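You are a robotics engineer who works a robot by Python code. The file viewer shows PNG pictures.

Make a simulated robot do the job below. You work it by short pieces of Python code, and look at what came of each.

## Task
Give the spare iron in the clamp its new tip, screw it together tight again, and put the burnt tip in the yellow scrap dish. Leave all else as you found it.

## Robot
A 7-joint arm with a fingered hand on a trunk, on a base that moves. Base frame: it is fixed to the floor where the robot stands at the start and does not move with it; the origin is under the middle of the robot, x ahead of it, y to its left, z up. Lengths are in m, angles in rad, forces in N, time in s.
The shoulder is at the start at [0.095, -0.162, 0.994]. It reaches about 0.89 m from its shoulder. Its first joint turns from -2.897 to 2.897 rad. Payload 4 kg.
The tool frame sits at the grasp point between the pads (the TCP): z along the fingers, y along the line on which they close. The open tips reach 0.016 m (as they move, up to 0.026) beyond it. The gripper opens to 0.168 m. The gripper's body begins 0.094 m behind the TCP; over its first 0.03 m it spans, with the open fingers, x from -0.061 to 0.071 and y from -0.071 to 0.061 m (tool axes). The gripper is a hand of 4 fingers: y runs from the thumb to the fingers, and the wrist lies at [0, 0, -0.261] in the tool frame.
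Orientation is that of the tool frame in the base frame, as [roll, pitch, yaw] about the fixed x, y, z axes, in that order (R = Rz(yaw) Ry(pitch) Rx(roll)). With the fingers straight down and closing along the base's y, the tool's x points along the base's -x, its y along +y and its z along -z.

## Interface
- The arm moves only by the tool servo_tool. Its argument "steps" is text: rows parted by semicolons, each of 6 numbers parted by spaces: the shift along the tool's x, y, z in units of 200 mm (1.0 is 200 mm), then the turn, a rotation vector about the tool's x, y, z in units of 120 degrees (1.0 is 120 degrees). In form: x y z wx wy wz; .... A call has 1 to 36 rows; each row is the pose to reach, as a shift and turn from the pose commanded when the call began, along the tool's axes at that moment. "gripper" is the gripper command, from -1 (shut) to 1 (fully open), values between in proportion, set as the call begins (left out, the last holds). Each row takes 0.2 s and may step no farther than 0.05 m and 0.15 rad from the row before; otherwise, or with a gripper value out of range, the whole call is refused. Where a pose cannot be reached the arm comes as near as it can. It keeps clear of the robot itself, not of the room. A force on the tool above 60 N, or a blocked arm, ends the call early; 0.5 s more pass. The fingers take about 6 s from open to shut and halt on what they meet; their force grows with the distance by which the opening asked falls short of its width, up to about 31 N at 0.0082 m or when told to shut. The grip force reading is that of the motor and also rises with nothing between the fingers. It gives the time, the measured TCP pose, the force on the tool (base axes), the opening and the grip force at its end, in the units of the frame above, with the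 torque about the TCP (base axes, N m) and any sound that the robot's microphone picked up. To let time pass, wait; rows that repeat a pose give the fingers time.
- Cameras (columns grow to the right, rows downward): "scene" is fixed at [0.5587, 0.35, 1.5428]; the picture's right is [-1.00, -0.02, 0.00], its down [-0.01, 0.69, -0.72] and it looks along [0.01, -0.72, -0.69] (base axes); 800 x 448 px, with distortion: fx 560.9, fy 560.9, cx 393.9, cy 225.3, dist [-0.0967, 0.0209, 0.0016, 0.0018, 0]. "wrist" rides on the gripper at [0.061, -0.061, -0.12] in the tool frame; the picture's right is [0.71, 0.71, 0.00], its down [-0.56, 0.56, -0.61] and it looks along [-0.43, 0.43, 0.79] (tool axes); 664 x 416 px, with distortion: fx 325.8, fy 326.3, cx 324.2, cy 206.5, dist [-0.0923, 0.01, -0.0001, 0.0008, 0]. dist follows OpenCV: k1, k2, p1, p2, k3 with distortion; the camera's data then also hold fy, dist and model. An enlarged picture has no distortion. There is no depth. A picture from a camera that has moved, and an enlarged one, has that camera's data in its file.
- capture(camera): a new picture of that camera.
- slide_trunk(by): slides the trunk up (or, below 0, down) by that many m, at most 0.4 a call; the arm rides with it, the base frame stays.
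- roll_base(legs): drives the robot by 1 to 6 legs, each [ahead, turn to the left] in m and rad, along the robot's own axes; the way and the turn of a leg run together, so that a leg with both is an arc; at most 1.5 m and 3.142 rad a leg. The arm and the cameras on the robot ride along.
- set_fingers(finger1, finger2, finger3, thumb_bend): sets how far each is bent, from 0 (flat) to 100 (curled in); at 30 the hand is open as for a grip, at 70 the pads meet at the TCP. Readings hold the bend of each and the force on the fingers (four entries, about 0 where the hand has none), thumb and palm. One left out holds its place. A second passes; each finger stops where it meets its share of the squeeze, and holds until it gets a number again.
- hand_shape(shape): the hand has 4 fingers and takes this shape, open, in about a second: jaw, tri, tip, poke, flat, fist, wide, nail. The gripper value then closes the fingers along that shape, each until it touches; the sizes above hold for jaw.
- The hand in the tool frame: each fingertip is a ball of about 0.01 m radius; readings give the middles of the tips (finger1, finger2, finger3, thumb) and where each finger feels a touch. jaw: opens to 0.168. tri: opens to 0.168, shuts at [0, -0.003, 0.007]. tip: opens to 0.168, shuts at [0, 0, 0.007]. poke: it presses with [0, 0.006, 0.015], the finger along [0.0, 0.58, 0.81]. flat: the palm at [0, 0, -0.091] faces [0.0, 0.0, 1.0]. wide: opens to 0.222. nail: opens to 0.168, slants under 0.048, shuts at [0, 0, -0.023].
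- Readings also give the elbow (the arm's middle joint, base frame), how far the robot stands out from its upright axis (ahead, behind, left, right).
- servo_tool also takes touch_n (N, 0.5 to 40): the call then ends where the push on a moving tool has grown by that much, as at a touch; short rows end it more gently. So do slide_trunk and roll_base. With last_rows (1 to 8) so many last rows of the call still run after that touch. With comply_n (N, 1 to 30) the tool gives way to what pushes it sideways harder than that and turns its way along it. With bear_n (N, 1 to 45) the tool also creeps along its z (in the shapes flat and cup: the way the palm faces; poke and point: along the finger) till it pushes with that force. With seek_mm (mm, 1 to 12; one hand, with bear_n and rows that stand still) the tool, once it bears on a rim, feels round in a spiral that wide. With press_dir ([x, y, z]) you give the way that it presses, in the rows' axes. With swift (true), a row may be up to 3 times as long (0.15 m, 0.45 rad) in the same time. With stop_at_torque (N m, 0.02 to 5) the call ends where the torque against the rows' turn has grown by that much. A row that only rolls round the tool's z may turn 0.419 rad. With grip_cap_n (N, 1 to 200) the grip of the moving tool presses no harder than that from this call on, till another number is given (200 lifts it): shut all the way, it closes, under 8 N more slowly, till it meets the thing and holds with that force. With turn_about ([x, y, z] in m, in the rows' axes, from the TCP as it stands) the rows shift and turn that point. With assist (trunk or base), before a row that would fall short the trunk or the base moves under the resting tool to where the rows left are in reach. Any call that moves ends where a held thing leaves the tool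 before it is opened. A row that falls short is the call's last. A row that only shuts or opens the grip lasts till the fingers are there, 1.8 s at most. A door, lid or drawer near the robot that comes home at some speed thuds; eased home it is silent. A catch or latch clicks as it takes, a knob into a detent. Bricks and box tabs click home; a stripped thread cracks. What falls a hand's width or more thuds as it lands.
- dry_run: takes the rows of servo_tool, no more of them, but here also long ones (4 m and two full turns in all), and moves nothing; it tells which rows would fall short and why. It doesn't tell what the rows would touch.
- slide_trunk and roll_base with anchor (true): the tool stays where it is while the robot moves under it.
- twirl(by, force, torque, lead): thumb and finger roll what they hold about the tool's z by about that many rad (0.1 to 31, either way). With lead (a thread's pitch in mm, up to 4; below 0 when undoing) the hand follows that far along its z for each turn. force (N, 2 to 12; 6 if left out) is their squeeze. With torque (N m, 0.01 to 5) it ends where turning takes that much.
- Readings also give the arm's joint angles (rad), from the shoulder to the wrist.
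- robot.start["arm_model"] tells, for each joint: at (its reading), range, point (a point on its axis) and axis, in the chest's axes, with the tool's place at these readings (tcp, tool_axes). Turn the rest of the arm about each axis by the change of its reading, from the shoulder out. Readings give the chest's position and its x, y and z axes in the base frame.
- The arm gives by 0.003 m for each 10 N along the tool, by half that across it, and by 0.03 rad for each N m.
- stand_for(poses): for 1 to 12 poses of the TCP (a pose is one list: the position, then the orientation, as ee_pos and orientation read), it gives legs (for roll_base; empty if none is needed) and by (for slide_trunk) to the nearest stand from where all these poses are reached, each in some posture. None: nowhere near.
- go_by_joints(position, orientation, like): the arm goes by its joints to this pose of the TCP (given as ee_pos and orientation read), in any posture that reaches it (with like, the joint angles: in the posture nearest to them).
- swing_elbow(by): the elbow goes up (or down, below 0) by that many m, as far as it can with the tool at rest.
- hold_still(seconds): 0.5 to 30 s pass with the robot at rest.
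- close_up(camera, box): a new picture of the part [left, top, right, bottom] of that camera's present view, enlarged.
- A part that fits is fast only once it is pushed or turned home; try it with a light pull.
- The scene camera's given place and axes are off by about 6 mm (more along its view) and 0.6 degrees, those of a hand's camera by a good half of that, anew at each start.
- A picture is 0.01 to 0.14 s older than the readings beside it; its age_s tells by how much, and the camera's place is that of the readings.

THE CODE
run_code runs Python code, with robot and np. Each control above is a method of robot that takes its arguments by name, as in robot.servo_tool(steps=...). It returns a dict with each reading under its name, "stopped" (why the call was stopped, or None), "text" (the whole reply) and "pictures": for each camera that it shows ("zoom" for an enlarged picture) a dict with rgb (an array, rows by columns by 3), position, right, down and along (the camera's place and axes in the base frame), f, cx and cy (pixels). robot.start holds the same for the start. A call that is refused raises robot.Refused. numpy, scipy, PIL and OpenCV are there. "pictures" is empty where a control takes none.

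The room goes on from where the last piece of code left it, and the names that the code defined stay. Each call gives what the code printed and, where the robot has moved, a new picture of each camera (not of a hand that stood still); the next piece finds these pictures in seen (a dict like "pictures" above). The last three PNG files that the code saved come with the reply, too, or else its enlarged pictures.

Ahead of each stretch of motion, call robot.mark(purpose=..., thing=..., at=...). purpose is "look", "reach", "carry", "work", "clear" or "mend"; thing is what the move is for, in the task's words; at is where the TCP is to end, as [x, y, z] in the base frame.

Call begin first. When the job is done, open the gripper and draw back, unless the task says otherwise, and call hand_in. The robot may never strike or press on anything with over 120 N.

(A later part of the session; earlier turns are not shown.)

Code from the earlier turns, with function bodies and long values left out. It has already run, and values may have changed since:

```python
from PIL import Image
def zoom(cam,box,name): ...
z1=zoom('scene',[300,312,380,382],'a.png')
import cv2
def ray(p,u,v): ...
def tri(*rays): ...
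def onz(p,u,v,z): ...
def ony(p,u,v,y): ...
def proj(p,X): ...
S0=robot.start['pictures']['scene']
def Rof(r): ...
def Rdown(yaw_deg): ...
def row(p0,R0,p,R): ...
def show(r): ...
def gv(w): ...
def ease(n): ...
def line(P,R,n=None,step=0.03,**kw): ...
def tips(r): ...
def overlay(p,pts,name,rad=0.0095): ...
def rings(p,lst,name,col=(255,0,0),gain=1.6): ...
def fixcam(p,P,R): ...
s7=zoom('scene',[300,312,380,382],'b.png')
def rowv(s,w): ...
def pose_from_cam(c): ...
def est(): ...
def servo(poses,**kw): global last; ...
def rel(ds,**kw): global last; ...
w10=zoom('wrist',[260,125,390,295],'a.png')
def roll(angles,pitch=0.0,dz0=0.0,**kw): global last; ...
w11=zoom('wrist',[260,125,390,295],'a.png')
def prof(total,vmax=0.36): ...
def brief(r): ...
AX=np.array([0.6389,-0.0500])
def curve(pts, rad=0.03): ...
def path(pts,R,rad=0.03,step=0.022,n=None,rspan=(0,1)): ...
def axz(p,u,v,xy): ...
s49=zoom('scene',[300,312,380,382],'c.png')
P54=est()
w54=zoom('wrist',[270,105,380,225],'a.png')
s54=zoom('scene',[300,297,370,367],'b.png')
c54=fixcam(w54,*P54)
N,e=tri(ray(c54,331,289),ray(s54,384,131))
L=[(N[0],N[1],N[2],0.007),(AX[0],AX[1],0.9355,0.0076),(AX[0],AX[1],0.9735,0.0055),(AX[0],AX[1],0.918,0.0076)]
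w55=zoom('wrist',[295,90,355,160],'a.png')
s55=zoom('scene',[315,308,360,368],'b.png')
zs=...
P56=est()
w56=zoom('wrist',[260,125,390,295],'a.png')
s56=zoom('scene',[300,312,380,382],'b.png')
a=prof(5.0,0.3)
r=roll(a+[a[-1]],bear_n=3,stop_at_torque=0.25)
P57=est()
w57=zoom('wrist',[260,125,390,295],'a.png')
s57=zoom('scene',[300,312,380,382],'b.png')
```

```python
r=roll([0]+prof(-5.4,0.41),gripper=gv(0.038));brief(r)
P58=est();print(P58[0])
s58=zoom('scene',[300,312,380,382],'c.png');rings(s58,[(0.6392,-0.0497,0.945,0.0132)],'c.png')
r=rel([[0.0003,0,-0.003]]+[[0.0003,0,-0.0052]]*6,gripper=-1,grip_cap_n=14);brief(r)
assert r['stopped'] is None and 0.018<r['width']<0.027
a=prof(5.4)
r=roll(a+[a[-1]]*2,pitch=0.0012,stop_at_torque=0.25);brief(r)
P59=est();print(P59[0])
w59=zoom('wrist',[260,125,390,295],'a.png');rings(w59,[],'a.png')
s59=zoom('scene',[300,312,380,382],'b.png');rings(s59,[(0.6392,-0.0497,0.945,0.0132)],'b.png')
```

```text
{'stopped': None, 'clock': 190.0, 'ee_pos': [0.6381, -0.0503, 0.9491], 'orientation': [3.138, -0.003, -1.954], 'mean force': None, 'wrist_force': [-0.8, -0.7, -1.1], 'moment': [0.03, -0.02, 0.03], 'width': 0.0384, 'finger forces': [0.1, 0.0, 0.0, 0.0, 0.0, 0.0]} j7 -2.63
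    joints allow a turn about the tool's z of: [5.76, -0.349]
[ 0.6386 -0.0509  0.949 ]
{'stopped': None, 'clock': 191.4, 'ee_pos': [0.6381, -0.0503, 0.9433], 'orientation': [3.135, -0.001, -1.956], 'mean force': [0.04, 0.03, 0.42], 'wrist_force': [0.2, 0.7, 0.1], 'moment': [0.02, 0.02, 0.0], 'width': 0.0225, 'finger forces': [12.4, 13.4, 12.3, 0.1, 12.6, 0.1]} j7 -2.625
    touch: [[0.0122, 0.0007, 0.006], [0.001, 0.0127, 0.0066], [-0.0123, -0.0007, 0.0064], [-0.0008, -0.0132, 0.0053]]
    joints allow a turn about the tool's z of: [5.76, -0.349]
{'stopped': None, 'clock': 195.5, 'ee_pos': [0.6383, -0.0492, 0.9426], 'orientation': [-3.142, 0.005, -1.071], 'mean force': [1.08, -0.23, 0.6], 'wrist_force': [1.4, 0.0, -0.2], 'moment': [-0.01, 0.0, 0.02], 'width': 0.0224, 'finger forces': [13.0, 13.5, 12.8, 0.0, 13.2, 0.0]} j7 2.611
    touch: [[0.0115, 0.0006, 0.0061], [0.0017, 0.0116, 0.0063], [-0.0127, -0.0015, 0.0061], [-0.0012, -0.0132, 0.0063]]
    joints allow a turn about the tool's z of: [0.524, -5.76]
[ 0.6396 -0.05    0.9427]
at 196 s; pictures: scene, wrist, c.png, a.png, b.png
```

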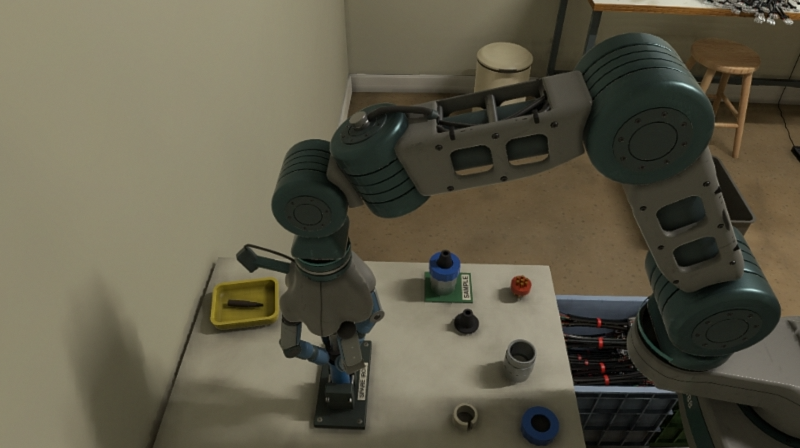

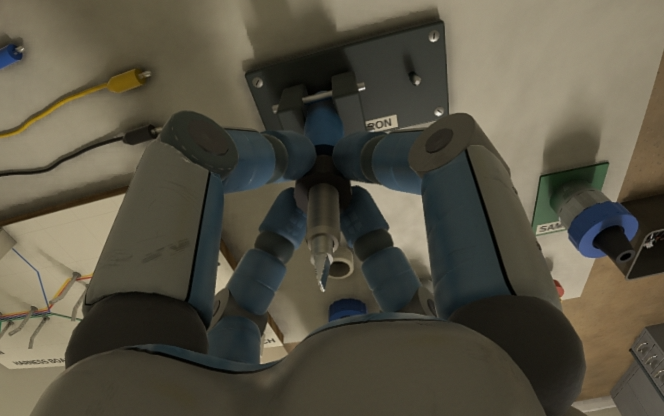

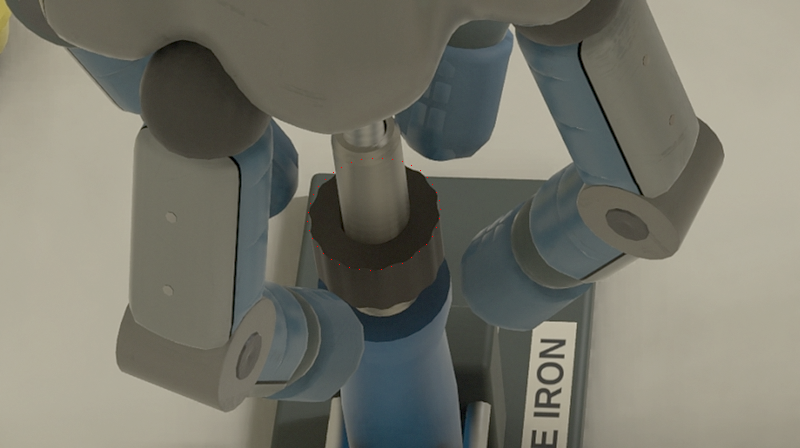

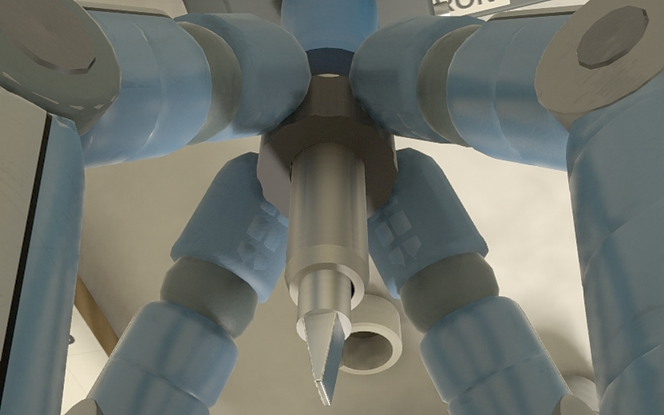

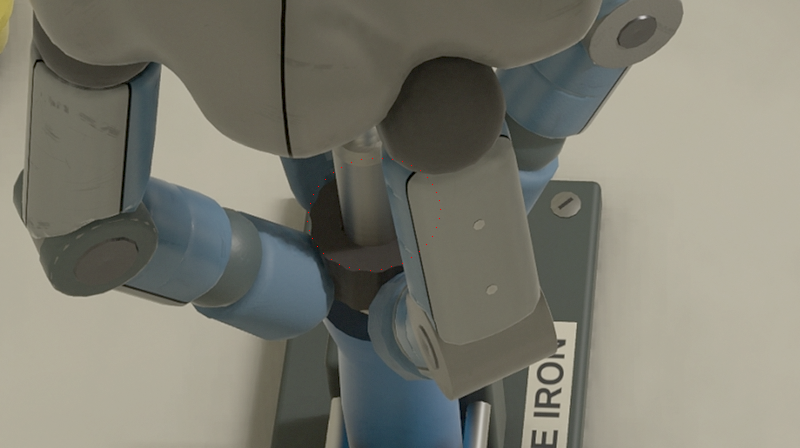

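```python
r=roll([0]+prof(-5.4,0.41),gripper=gv(0.038));brief(r)
s60=zoom('scene',[300,312,380,382],'c.png');rings(s60,[(0.6392,-0.0497,0.945,0.0132)],'c.png')
r=rel([[0,0,0]]*2,gripper=-1,grip_cap_n=9);brief(r)
assert r['stopped'] is None and 0.018<r['width']<0.027
a=prof(5.4,0.3)
r=roll(a,pitch=0.0011,stop_at_torque=0.14);brief(r)
P61=est();print(P61[0])
w61=zoom('wrist',[260,125,390,295],'a.png');rings(w61,[],'a.png')
s61=zoom('scene',[300,312,380,382],'b.png');rings(s61,[(0.6392,-0.0497,0.945,0.0132)],'b.png')
```

```text
{'stopped': None, 'clock': 199.9, 'ee_pos': [0.6379, -0.0488, 0.9425], 'orientation': [3.138, -0.001, -1.952], 'mean force': None, 'wrist_force': [0.1, -0.3, 0.4], 'moment': [-0.01, -0.02, -0.05], 'width': 0.0392, 'finger forces': [0.1, 0.0, 0.0, 0.0, 0.1, 0.0]} j7 -2.63
    joints allow a turn about the tool's z of: [5.76, -0.349]
{'stopped': None, 'clock': 201.8, 'ee_pos': [0.6381, -0.0489, 0.9423], 'orientation': [3.136, -0.002, -1.957], 'mean force': [0.18, -0.13, 0.23], 'wrist_force': [0.6, 0.9, -0.3], 'moment': [0.02, 0.01, 0.03], 'width': 0.0198, 'finger forces': [7.2, 9.1, 6.2, 0.1, 9.9, 0.0]} j7 -2.627
    touch: [[0.0121, -0.0008, 0.0071], [-0.0003, 0.0123, 0.0063], [-0.0124, 0.0007, 0.0059], [0.0015, -0.013, 0.0063]]
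    joints allow a turn about the tool's z of: [5.76, -0.349]
{'stopped': None, 'clock': 206.5, 'ee_pos': [0.6385, -0.0509, 0.942], 'orientation': [-3.14, 0.001, -1.068], 'mean force': None, 'wrist_force': [0.2, 0.4, -0.2], 'moment': [0.0, 0.02, 0.02], 'width': 0.0197, 'finger forces': [7.7, 9.5, 6.9, 0.0, 9.9, 0.0]} j7 2.613
    touch: [[0.0118, -0.0015, 0.0071], [-0.0011, 0.0121, 0.0068], [-0.0121, 0.0016, 0.0053], [0.0014, -0.0138, 0.0069]]
    joints allow a turn about the tool's z of: [0.524, -5.76]
[ 0.6397 -0.0509  0.9413]
at 207 s; pictures: scene, wrist, c.png, a.png, b.png
```

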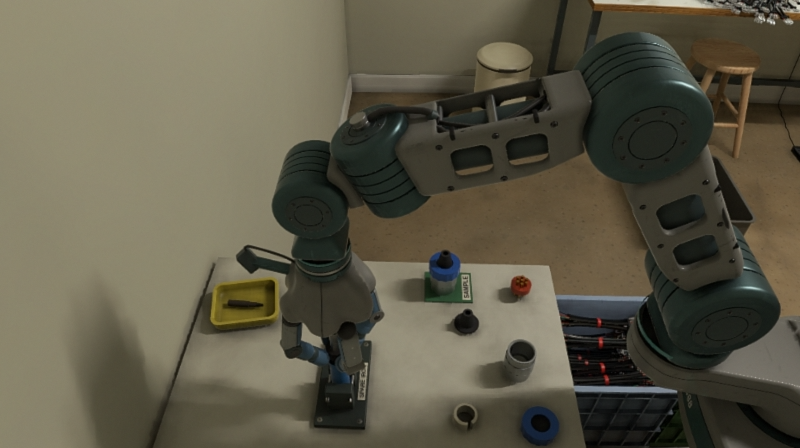

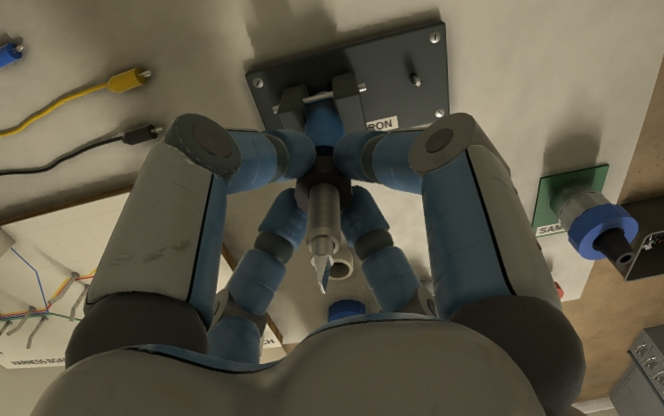

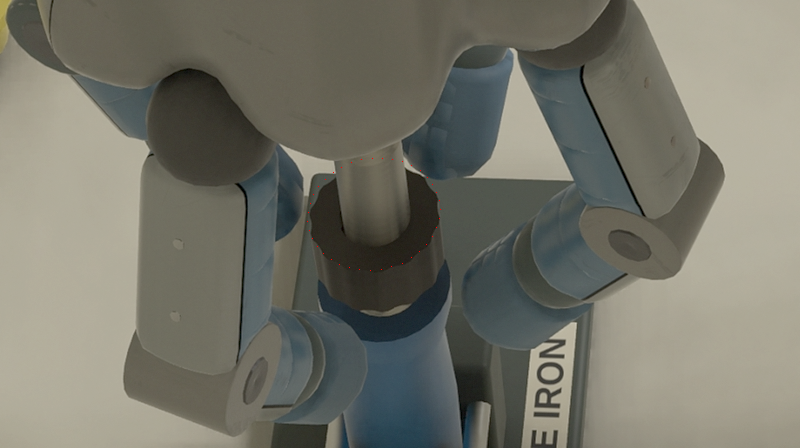

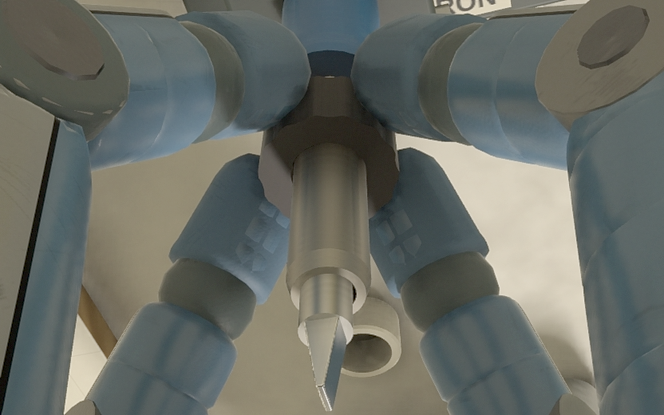

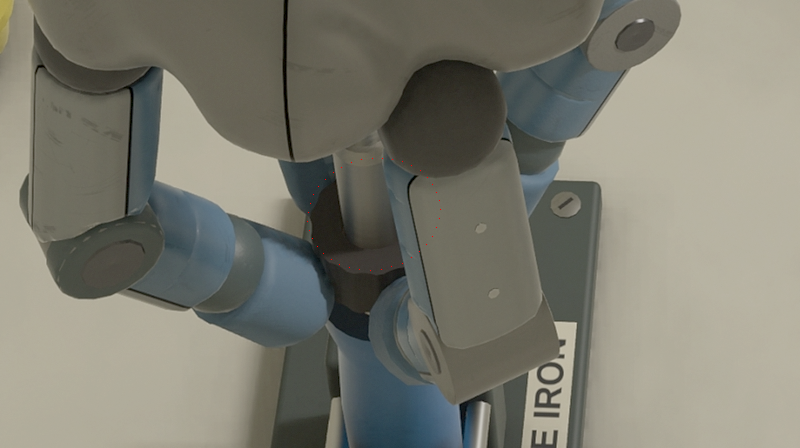

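```python
r=roll([0]+prof(-5.4,0.41),gripper=gv(0.038));brief(r)
s62=zoom('scene',[300,312,380,382],'c.png')
def strip(ps,name,box=(290,150,470,350),k=2):
    ims=[np.clip(255*(p['rgb'][box[1]:box[3],box[0]:box[2]]/255.)**(1/1.8),0,255).astype(np.uint8) for p in ps]
    im=cv2.resize(np.hstack(ims),None,fx=k,fy=k,interpolation=cv2.INTER_CUBIC);Image.fromarray(im).save(name)
strip([z1,s7,s60,s62],'c.png')
r=rel([[0,0,0]]*2,gripper=-1,grip_cap_n=14);brief(r)
assert r['stopped'] is None and 0.018<r['width']<0.027
a=prof(4.2,0.13)
r=roll(a,pitch=0.001,stop_at_torque=0.12);brief(r)
w63=zoom('wrist',[260,125,390,295],'a.png');rings(w63,[],'a.png')
s63=zoom('scene',[300,312,380,382],'b.png');rings(s63,[],'b.png')
```

```text
{'stopped': None, 'clock': 211.2, 'ee_pos': [0.6385, -0.0511, 0.9422], 'orientation': [3.141, 0.0, -1.954], 'mean force': None, 'wrist_force': [0.0, -0.4, -0.6], 'moment': [-0.02, 0.01, 0.01], 'width': 0.0388, 'finger forces': [0.0, 0.0, 0.1, 0.0, 0.0, 0.0]} j7 -2.627
    joints allow a turn about the tool's z of: [5.76, -0.349]
{'stopped': None, 'clock': 212.6, 'ee_pos': [0.638, -0.0514, 0.942], 'orientation': [-3.14, 0.0, -1.954], 'mean force': [-0.15, -0.48, 0.15], 'wrist_force': [0.3, -0.9, -0.2], 'moment': [-0.01, 0.02, 0.01], 'width': 0.0211, 'finger forces': [11.7, 12.7, 12.9, 0.0, 14.0, 0.0]} j7 -2.628
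    touch: [[0.011, 0.0007, 0.0068], [-0.0008, 0.0131, 0.0064], [-0.0143, -0.0011, 0.0061], [-0.0028, -0.0121, 0.0062]]
    joints allow a turn about the tool's z of: [5.76, -0.349]
{'stopped': 'stopped in row 32: the torque grew by the amount asked; the commanded pose is now the measured one', 'clock': 219.3, 'ee_pos': [0.6381, -0.0506, 0.9394], 'orientation': [-3.136, -0.003, 0.657], 'mean force': None, 'wrist_force': [-2.0, 0.3, 0.8], 'moment': [0.01, -0.03, 0.05], 'width': 0.0211, 'finger forces': [13.8, 14.2, 13.4, 0.0, 13.3, 0.0]} j7 0.963
    touch: [[0.0125, 0.0011, 0.0072], [0.0013, 0.013, 0.0063], [-0.0128, -0.0009, 0.0064], [-0.0011, -0.0122, 0.0061]]
    joints allow a turn about the tool's z of: [2.094, -4.014]
    stopped in row 32: the torque grew by the amount asked; the commanded pose is now the measured one
at 219 s; pictures: scene, wrist, c.png, a.png, b.png
```

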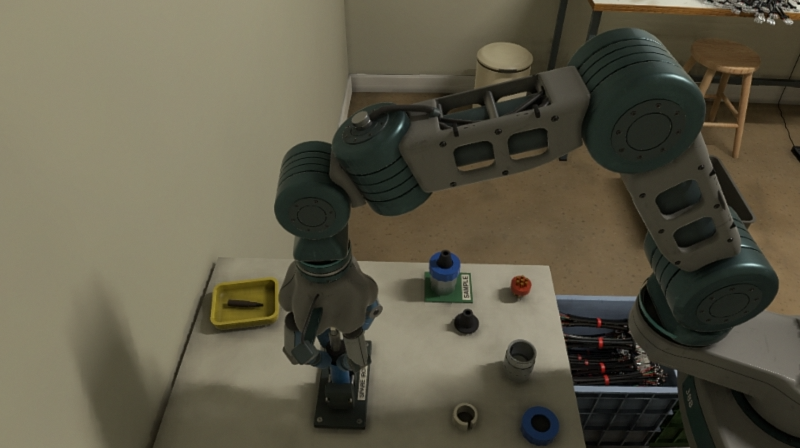

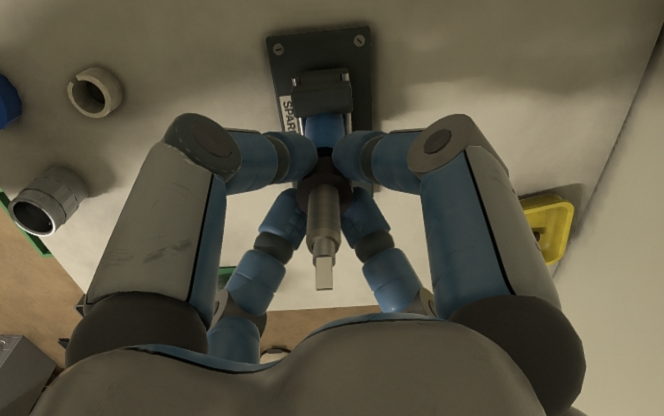

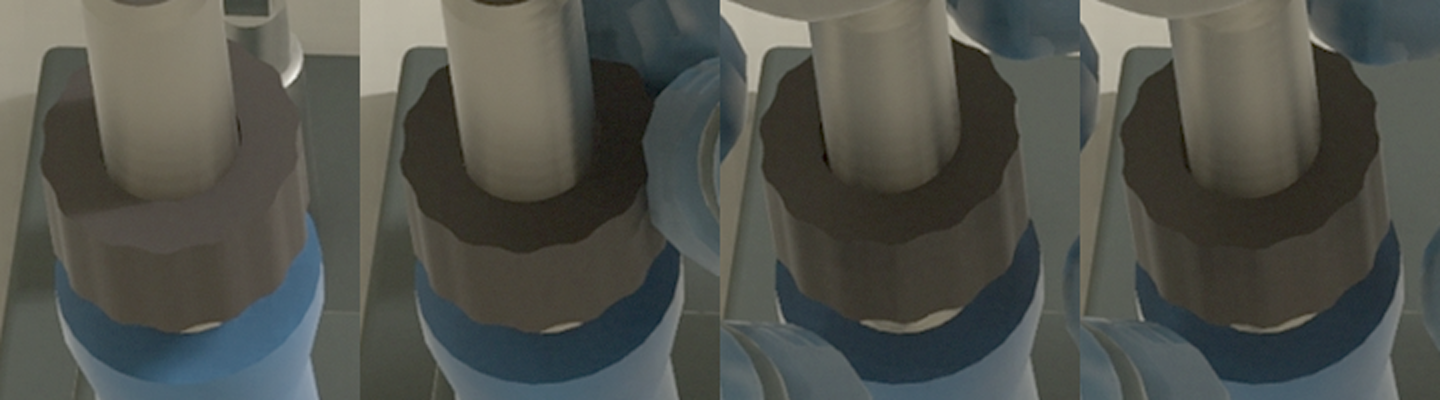

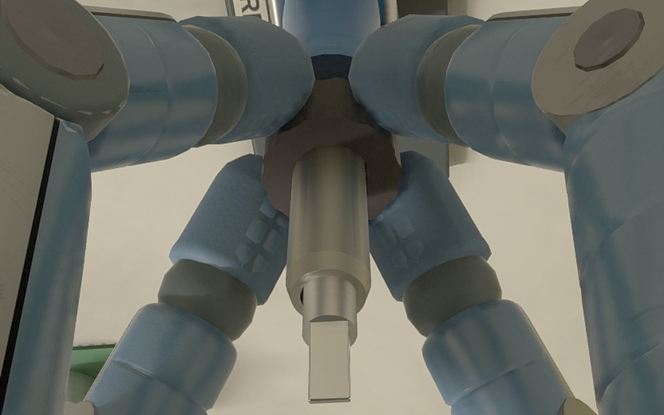

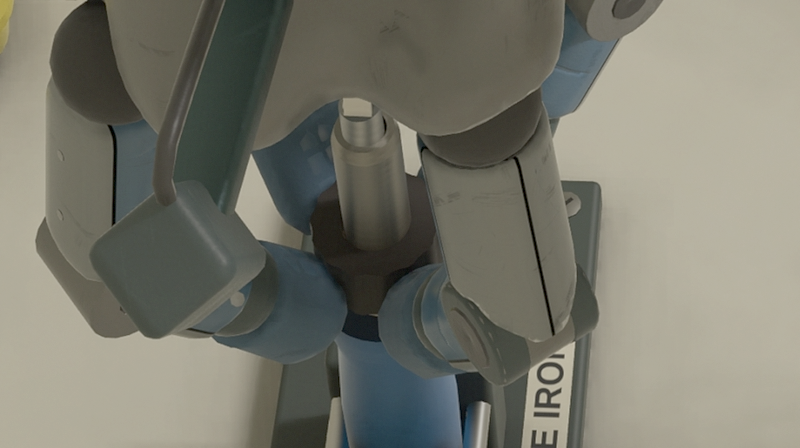

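```python
log=[]
for i in range(4):
    r=roll([0.02,0.04,0.04],stop_at_torque=0.2)
    log.append((r['orientation'][2],r['moment'][2],r['stopped']));print(log[-1],r['wrist_force'],[l for l in r['text'].split('\n') if 'sound' in l or 'heard' in l])
    if r['stopped'] or r['moment'][2]>0.2: break
w64=zoom('wrist',[260,125,390,295],'a.png');strip([w63,w64],'a.png',box=(240,50,420,240),k=3)
```

```text
(0.618, 0.15, None) [-0.8, 0.3, 0.1] []
(0.588, 0.21, None) [0.2, 1.6, 0.7] []
at 221 s; pictures: scene, wrist, a.png
```

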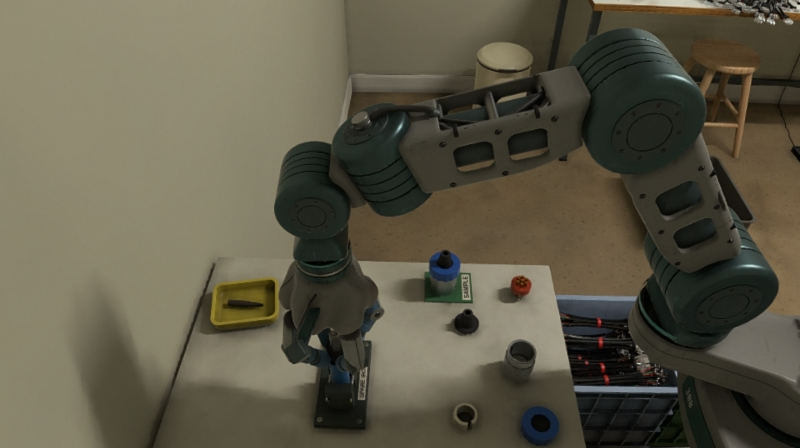

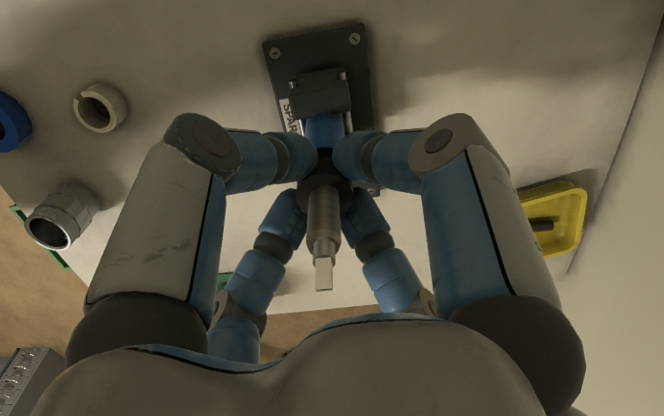

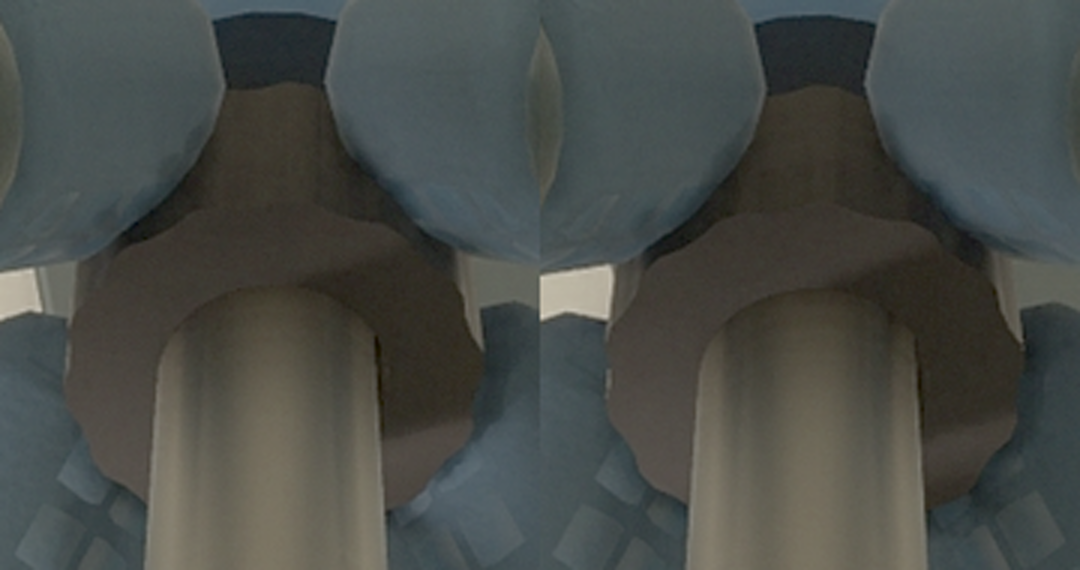

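```python
s64=zoom('scene',[300,312,380,382],'b.png')
for i in range(2):
    r=roll([0.025,0.05,0.05],stop_at_torque=0.2)
    log.append((r['orientation'][2],r['moment'][2],r['stopped']));print(log[-1],r['wrist_force'])
    if r['stopped'] or r['moment'][2]>0.3: break
print(r['text'])
w65=zoom('wrist',[260,125,390,295],'a.png');strip([w63,w64,w65],'a.png',box=(240,50,420,240),k=3)
s65=zoom('scene',[300,312,380,382],'b.png');strip([z1,s63,s64,s65],'b.png',box=(305,200,425,340),k=3)
```

```text
(0.537, 0.22, None) [-1.3, 1.4, 0.5]
(0.485, 0.22, None) [-0.4, 3.1, 0.1]
clock: 222.4
ee_pos: [0.6385, -0.0504, 0.9393]
orientation: [-3.137, 0.0, 0.485]
wrist_force: [-0.4, 3.1, 0.1]
moment: [-0.01, 0.02, 0.22]
width: 0.0216
grip_force: 14.0
shape: jaw
bend: [66.0, 65.0, 65.0, 65.0]
finger forces: [14.2, 13.5, 12.7, 0.1, 13.0, 0.0]
fingertips: [[0.0189, 0.0, 0.0055], [-0.0001, 0.0206, 0.0057], [-0.0203, 0.0003, 0.0056], [-0.0002, -0.0177, 0.0065]]
touch: [[0.0118, 0.0, 0.006], [0.0001, 0.0128, 0.006], [-0.0143, 0.0006, 0.0068], [-0.001, -0.0124, 0.0059]]
joint angles: [0.401, -0.433, 0.483, 1.532, -0.014, 1.129, 1.127]
elbow: [0.3647, -0.0606, 1.291]
joints allow a turn about the tool's z of: [1.92, -4.189]
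trunk travel left (down, up): [-0.561, 0.029]
robot x, y, heading: [0.0005, -0.0009, -0.002]
stands out: [0.706, 0.255, 0.267, 0.267]
chest position: [-0.0008, 0.0, 1.077]
chest axes: [[1.0, 0.0001, -0.0001], [-0.0001, 1.0, -0.0003], [0.0001, 0.0003, 1.0]]
at 222 s; pictures: scene, wrist, a.png, b.png
```

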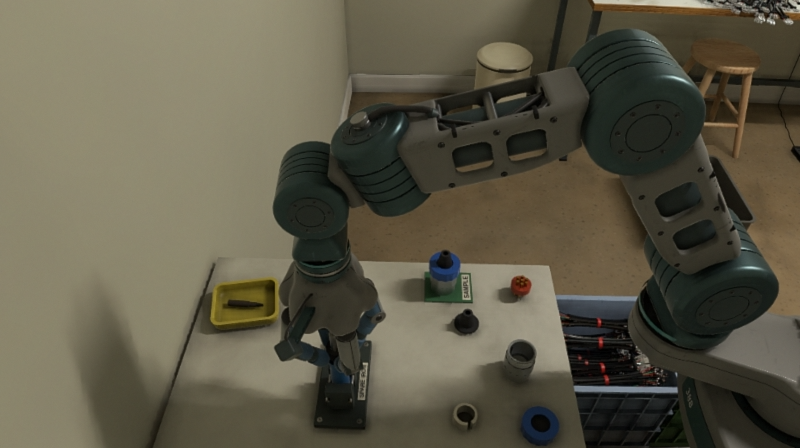

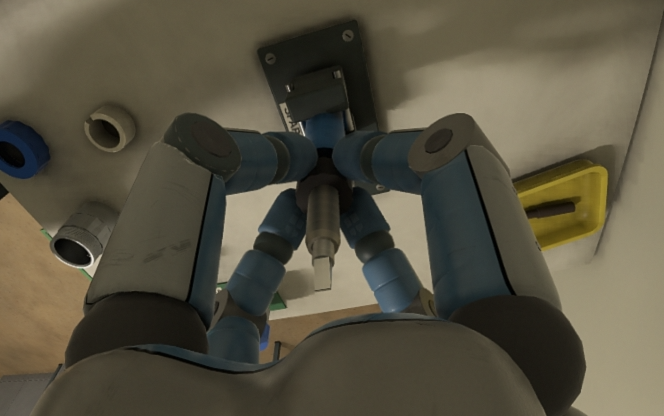

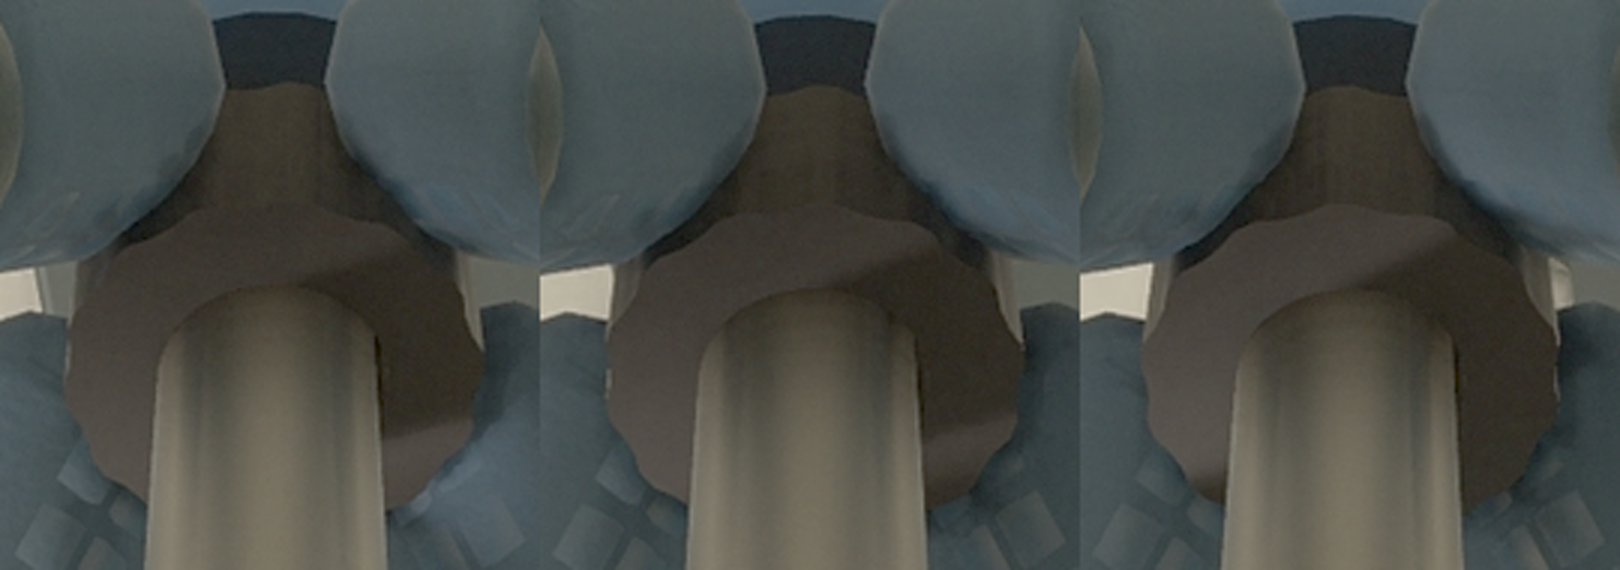

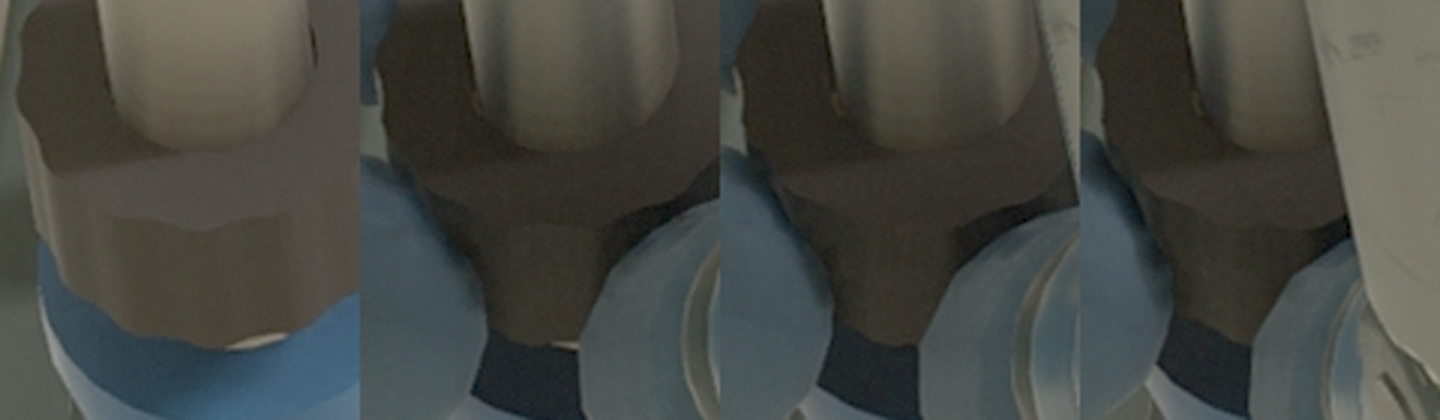

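```python
def big(ps,name,box,k,lo=0,hi=70):
    ims=[np.clip((p['rgb'][box[1]:box[3],box[0]:box[2]].astype(float)-lo)/(hi-lo)*255,0,255).astype(np.uint8) for p in ps]
    im=cv2.resize(np.vstack(ims),None,fx=k,fy=k,interpolation=cv2.INTER_CUBIC)
    for x in range(0,im.shape[1],10*k): im[::6,x]=(255,0,0)
    Image.fromarray(im).save(name)
big([z1,s63,s64,s65],'a.png',(325,292,405,322),8,0,60)
big([w63,w64,w65],'b.png',(295,68,370,95),10,0,60)
big([s63,s64,s65],'c.png',(300,180,400,260),4,0,70)
```

```text
at 222 s; pictures: a.png, b.png, c.png
```

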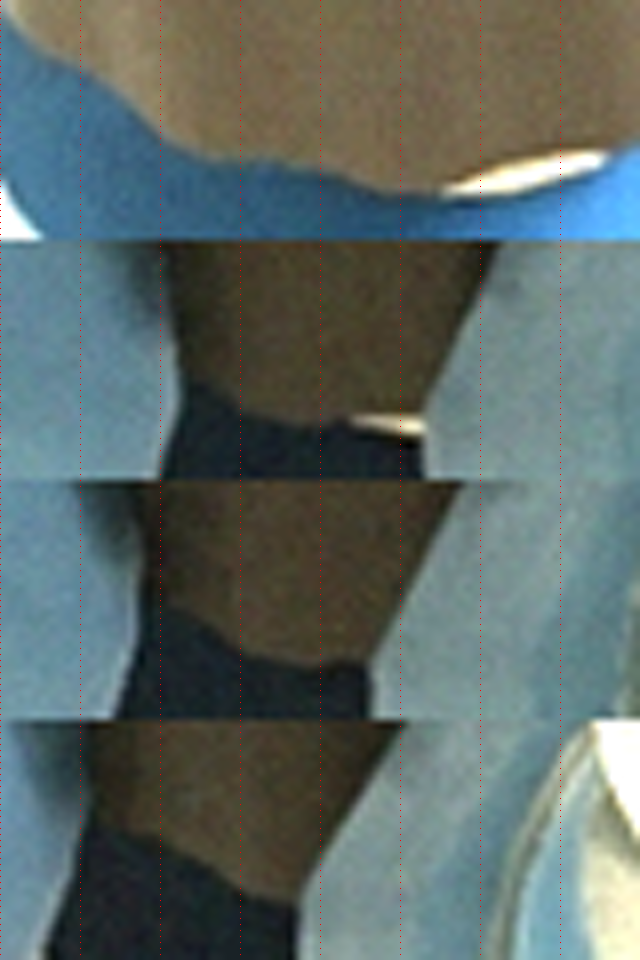

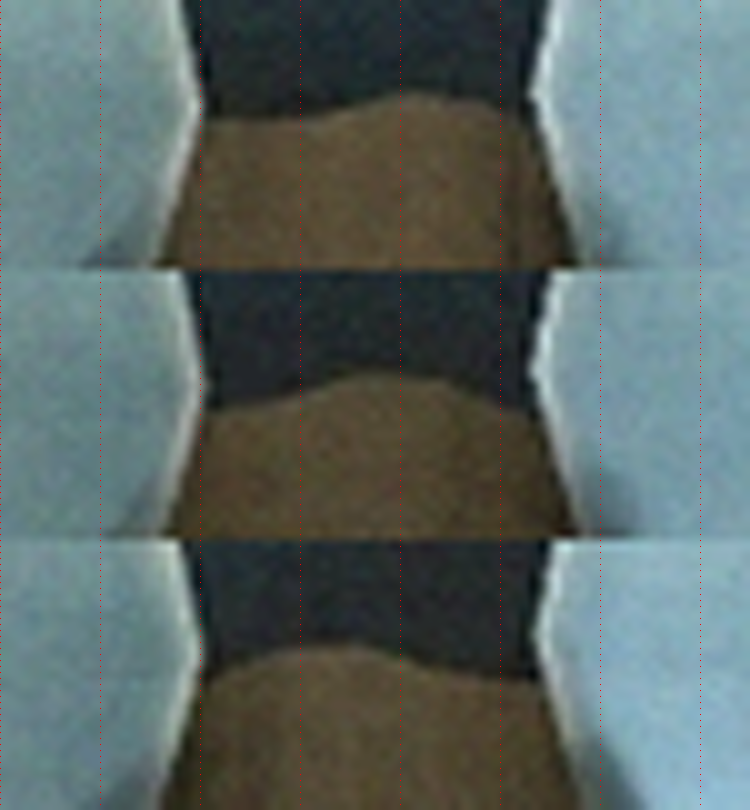

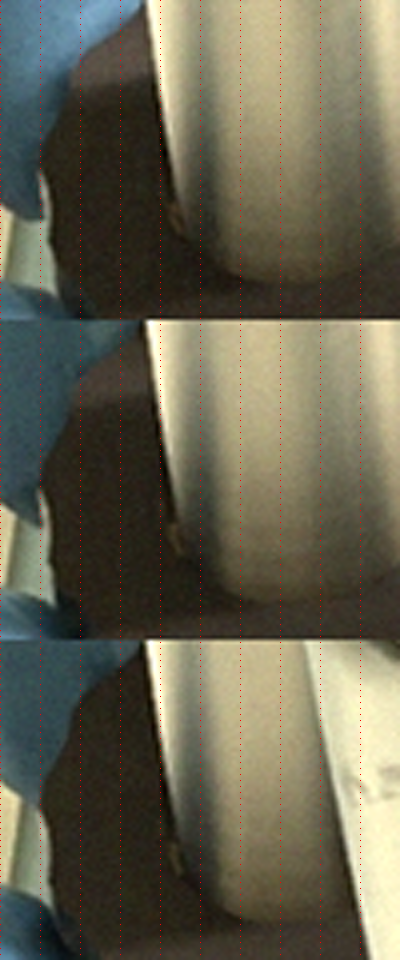

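```python
r=roll([0,0,0,0.03,0.06,0.09,0.12,0.12],gripper=-1,grip_cap_n=20,stop_at_torque=0.15)
print(r['text'])
w66=zoom('wrist',[260,125,390,295],'a.png');s66=zoom('scene',[300,312,380,382],'b.png')
big([w63,w64,w65,w66],'a.png',(295,68,370,95),8,0,60)
big([z1,s7],'b.png',(325,292,425,322),8,0,60)
big([w10,w11],'c.png',(295,62,370,92),8,0,60)
```

```text
clock: 224.0
ee_pos: [0.6385, -0.0505, 0.9394]
orientation: [-3.136, 0.001, 0.369]
wrist_force: [1.8, 2.8, -0.5]
moment: [0.02, 0.02, 0.3]
width: 0.0217
grip_force: 19.9
shape: jaw
bend: [66.0, 65.0, 66.0, 65.0]
finger forces: [19.4, 19.5, 16.3, 0.1, 21.0, 0.0]
fingertips: [[0.0181, -0.0008, 0.006], [0.0001, 0.0187, 0.0067], [-0.0203, 0.0003, 0.0056], [-0.0002, -0.0177, 0.0065]]
touch: [[0.0118, -0.0009, 0.0062], [-0.0007, 0.0126, 0.0058], [-0.0127, 0.0003, 0.0066], [0.0007, -0.0118, 0.0065]]
joint angles: [0.387, -0.412, 0.475, 1.543, -0.012, 1.124, 1.239]
elbow: [0.365, -0.0585, 1.2974]
joints allow a turn about the tool's z of: [1.92, -4.363]
trunk travel left (down, up): [-0.561, 0.029]
robot x, y, heading: [0.0005, -0.0009, -0.002]
stands out: [0.708, 0.255, 0.267, 0.267]
chest position: [-0.0005, 0.0, 1.077]
chest axes: [[1.0, 0.0001, -0.0004], [-0.0001, 1.0, -0.0003], [0.0004, 0.0003, 1.0]]
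at 224 s; pictures: scene, wrist, a.png, b.png, c.png
```

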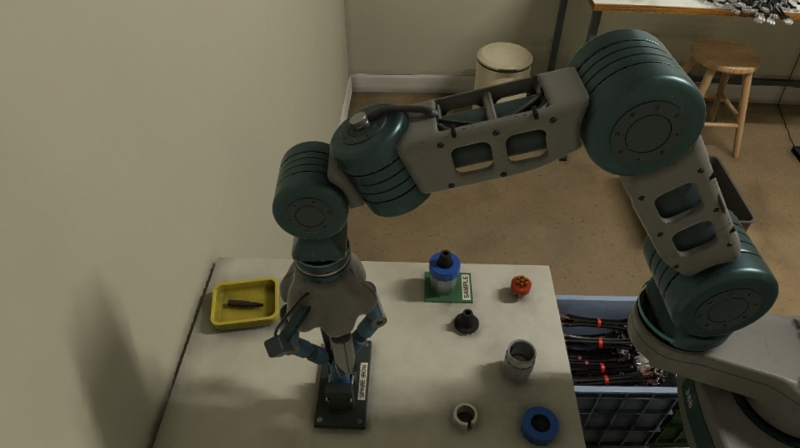

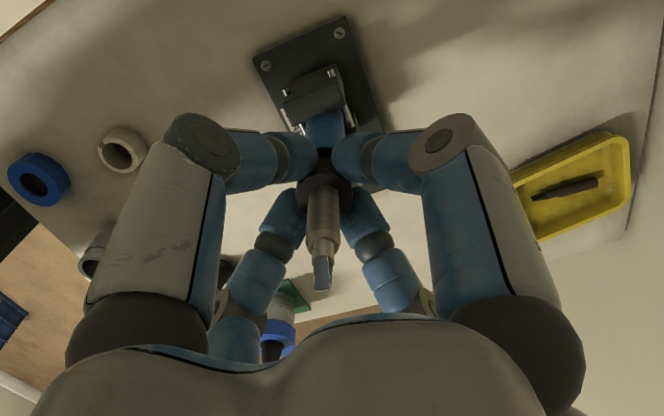

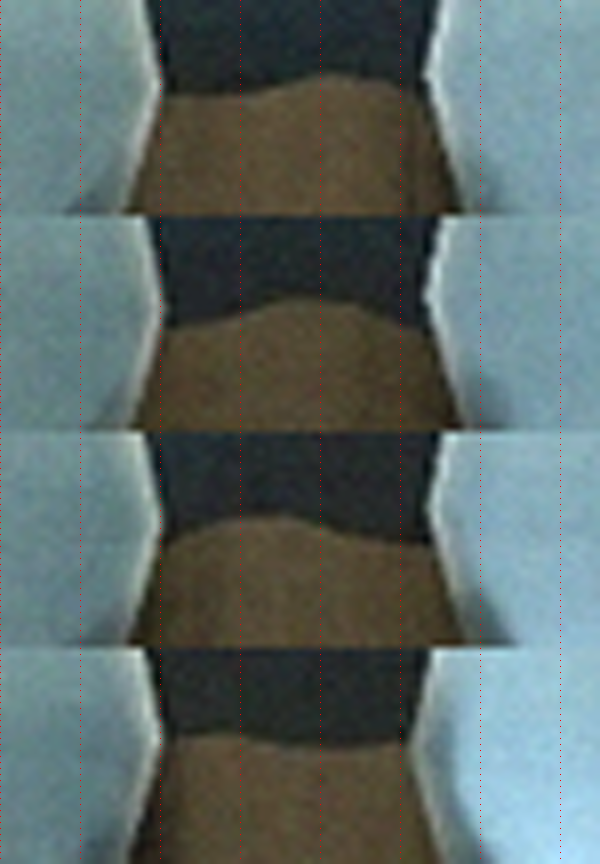

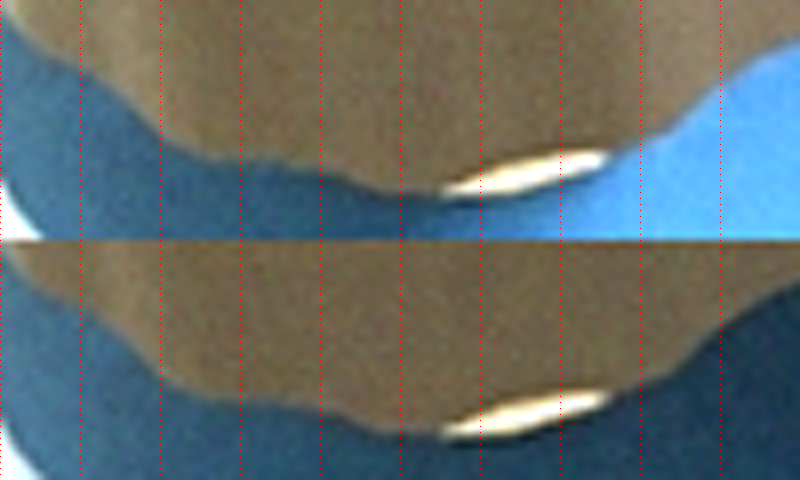

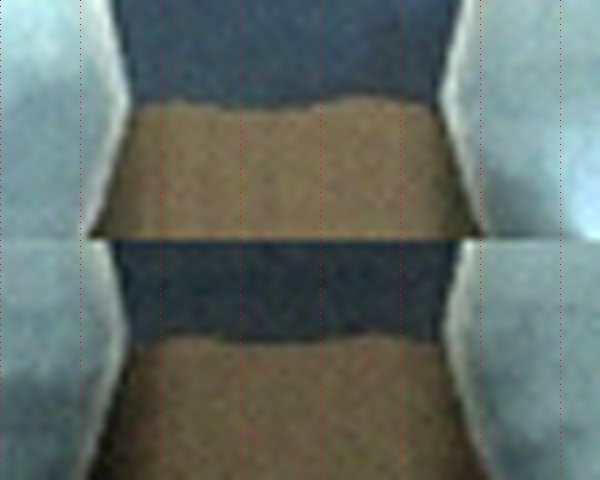

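```python
robot.mark(purpose='clear',thing="the spare iron",at=[0.52,-0.16,1.09])
r=rel([[0,0,0]],gripper=gv(0.045));brief(r)
assert r['width']>0.035
p0,R0=est()
ps=path([[p0[0],p0[1],1.08],[0.52,-0.16,1.09]],R0,rad=0.045,step=0.02)
t=robot.dry_run(steps='; '.join(row(p0,R0,p,R) for p,R in ps))['text'];print(t)
assert t.startswith('every row')
r=servo(ps,gripper=1);brief(r)
s70=zoom('scene',[300,312,380,382],'a.png');strip([z1,s70],'a.png',box=(280,40,480,360),k=2)
big([z1,s70],'b.png',(325,292,425,322),8,0,70)
S1=robot.capture(camera='scene')['pictures']['scene']
Image.fromarray(cv2.resize(np.vstack([S0['rgb'][240:,140:600],S1['rgb'][240:,140:600]]),None,fx=2,fy=2,interpolation=cv2.INTER_CUBIC)).save('c.png')
```

```text
{'stopped': None, 'clock': 225.2, 'ee_pos': [0.6394, -0.05, 0.9417], 'orientation': [-3.137, 0.0, 0.357], 'mean force': [0.96, 1.12, -0.55], 'wrist_force': [0.1, 0.5, 0.4], 'moment': [-0.03, -0.03, -0.02], 'width': 0.0448, 'finger forces': [0.0, 0.0, 0.0, 0.1, 0.0, 0.1]} j7 1.246
    joints allow a turn about the tool's z of: [1.92, -4.363]
every row is in reach
fingertips at the last pose, as now bent (base frame): [[0.549, -0.149, 1.084], [0.531, -0.191, 1.084], [0.489, -0.172, 1.083], [0.508, -0.131, 1.083]]
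{'stopped': None, 'clock': 228.6, 'ee_pos': [0.5196, -0.1604, 1.0897], 'orientation': [-3.137, 0.0, 0.359], 'mean force': None, 'wrist_force': [0.6, -0.9, -0.1], 'moment': [0.0, -0.03, 0.01], 'width': 0.1676, 'finger forces': [0.0, 0.1, 0.0, 0.0, 0.0, 0.0]} j7 1.056
    joints allow a turn about the tool's z of: [2.094, -5.236]
at 229 s; pictures: scene, wrist, a.png, b.png, c.png
```

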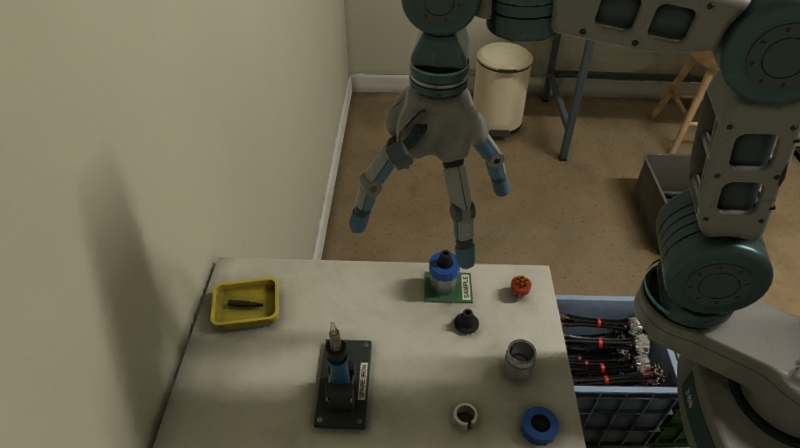

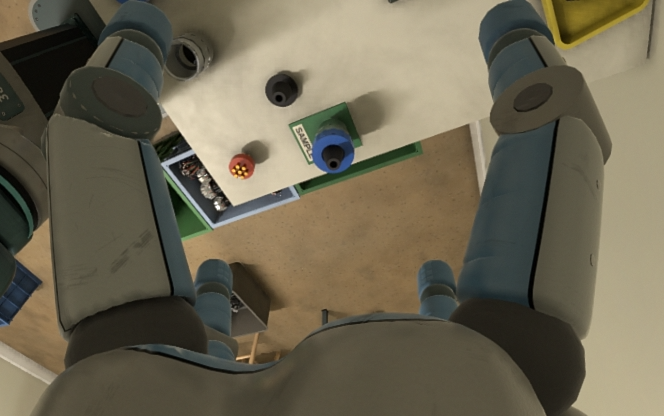

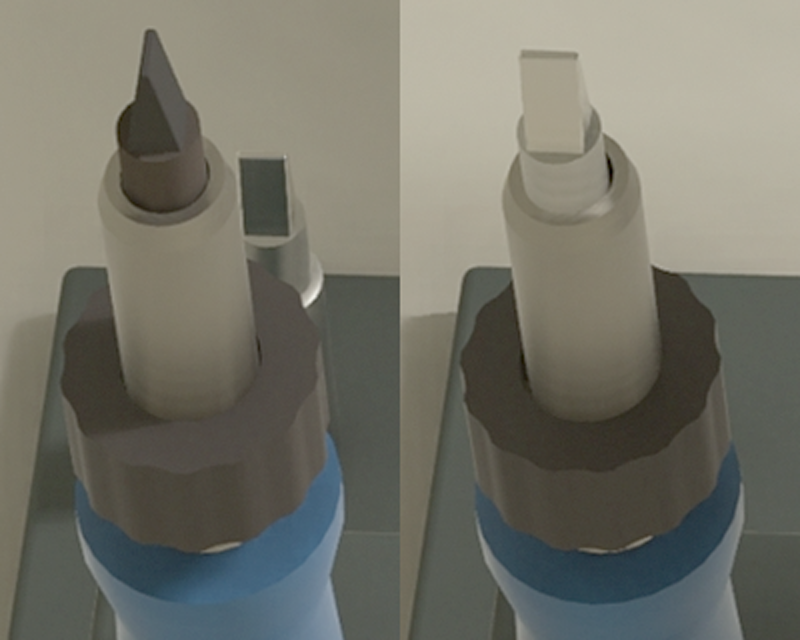

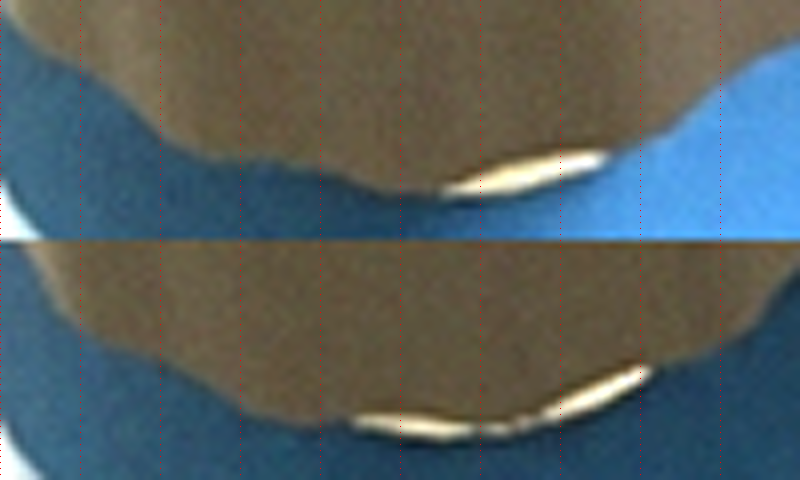

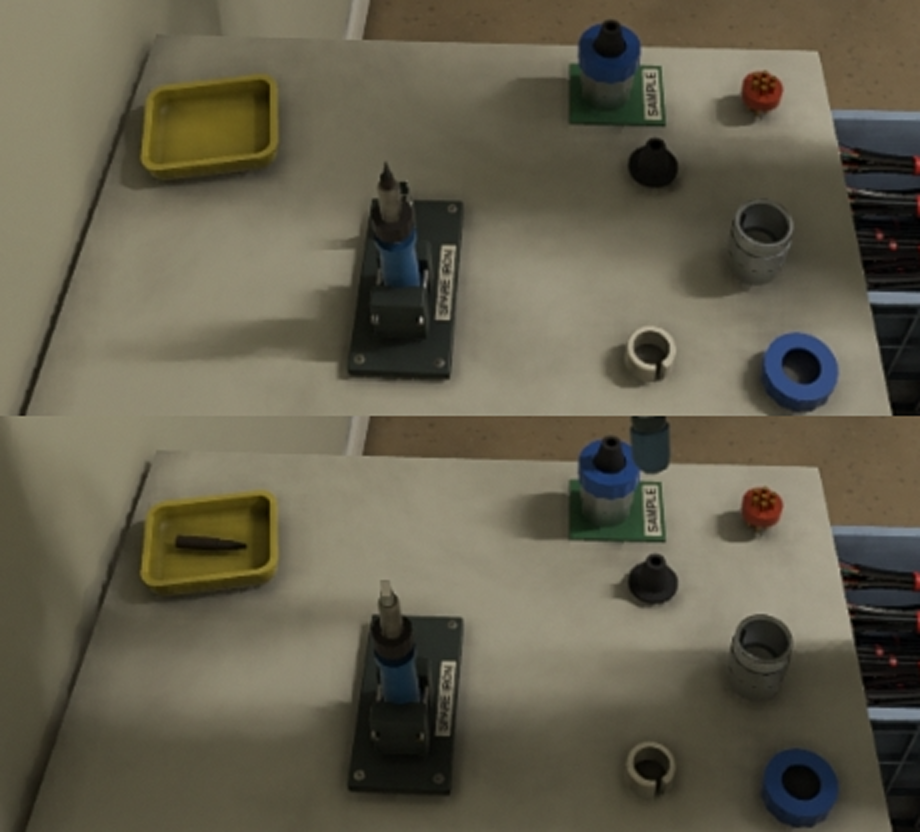

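Request:
hand_in()

```text
Handed in.
```

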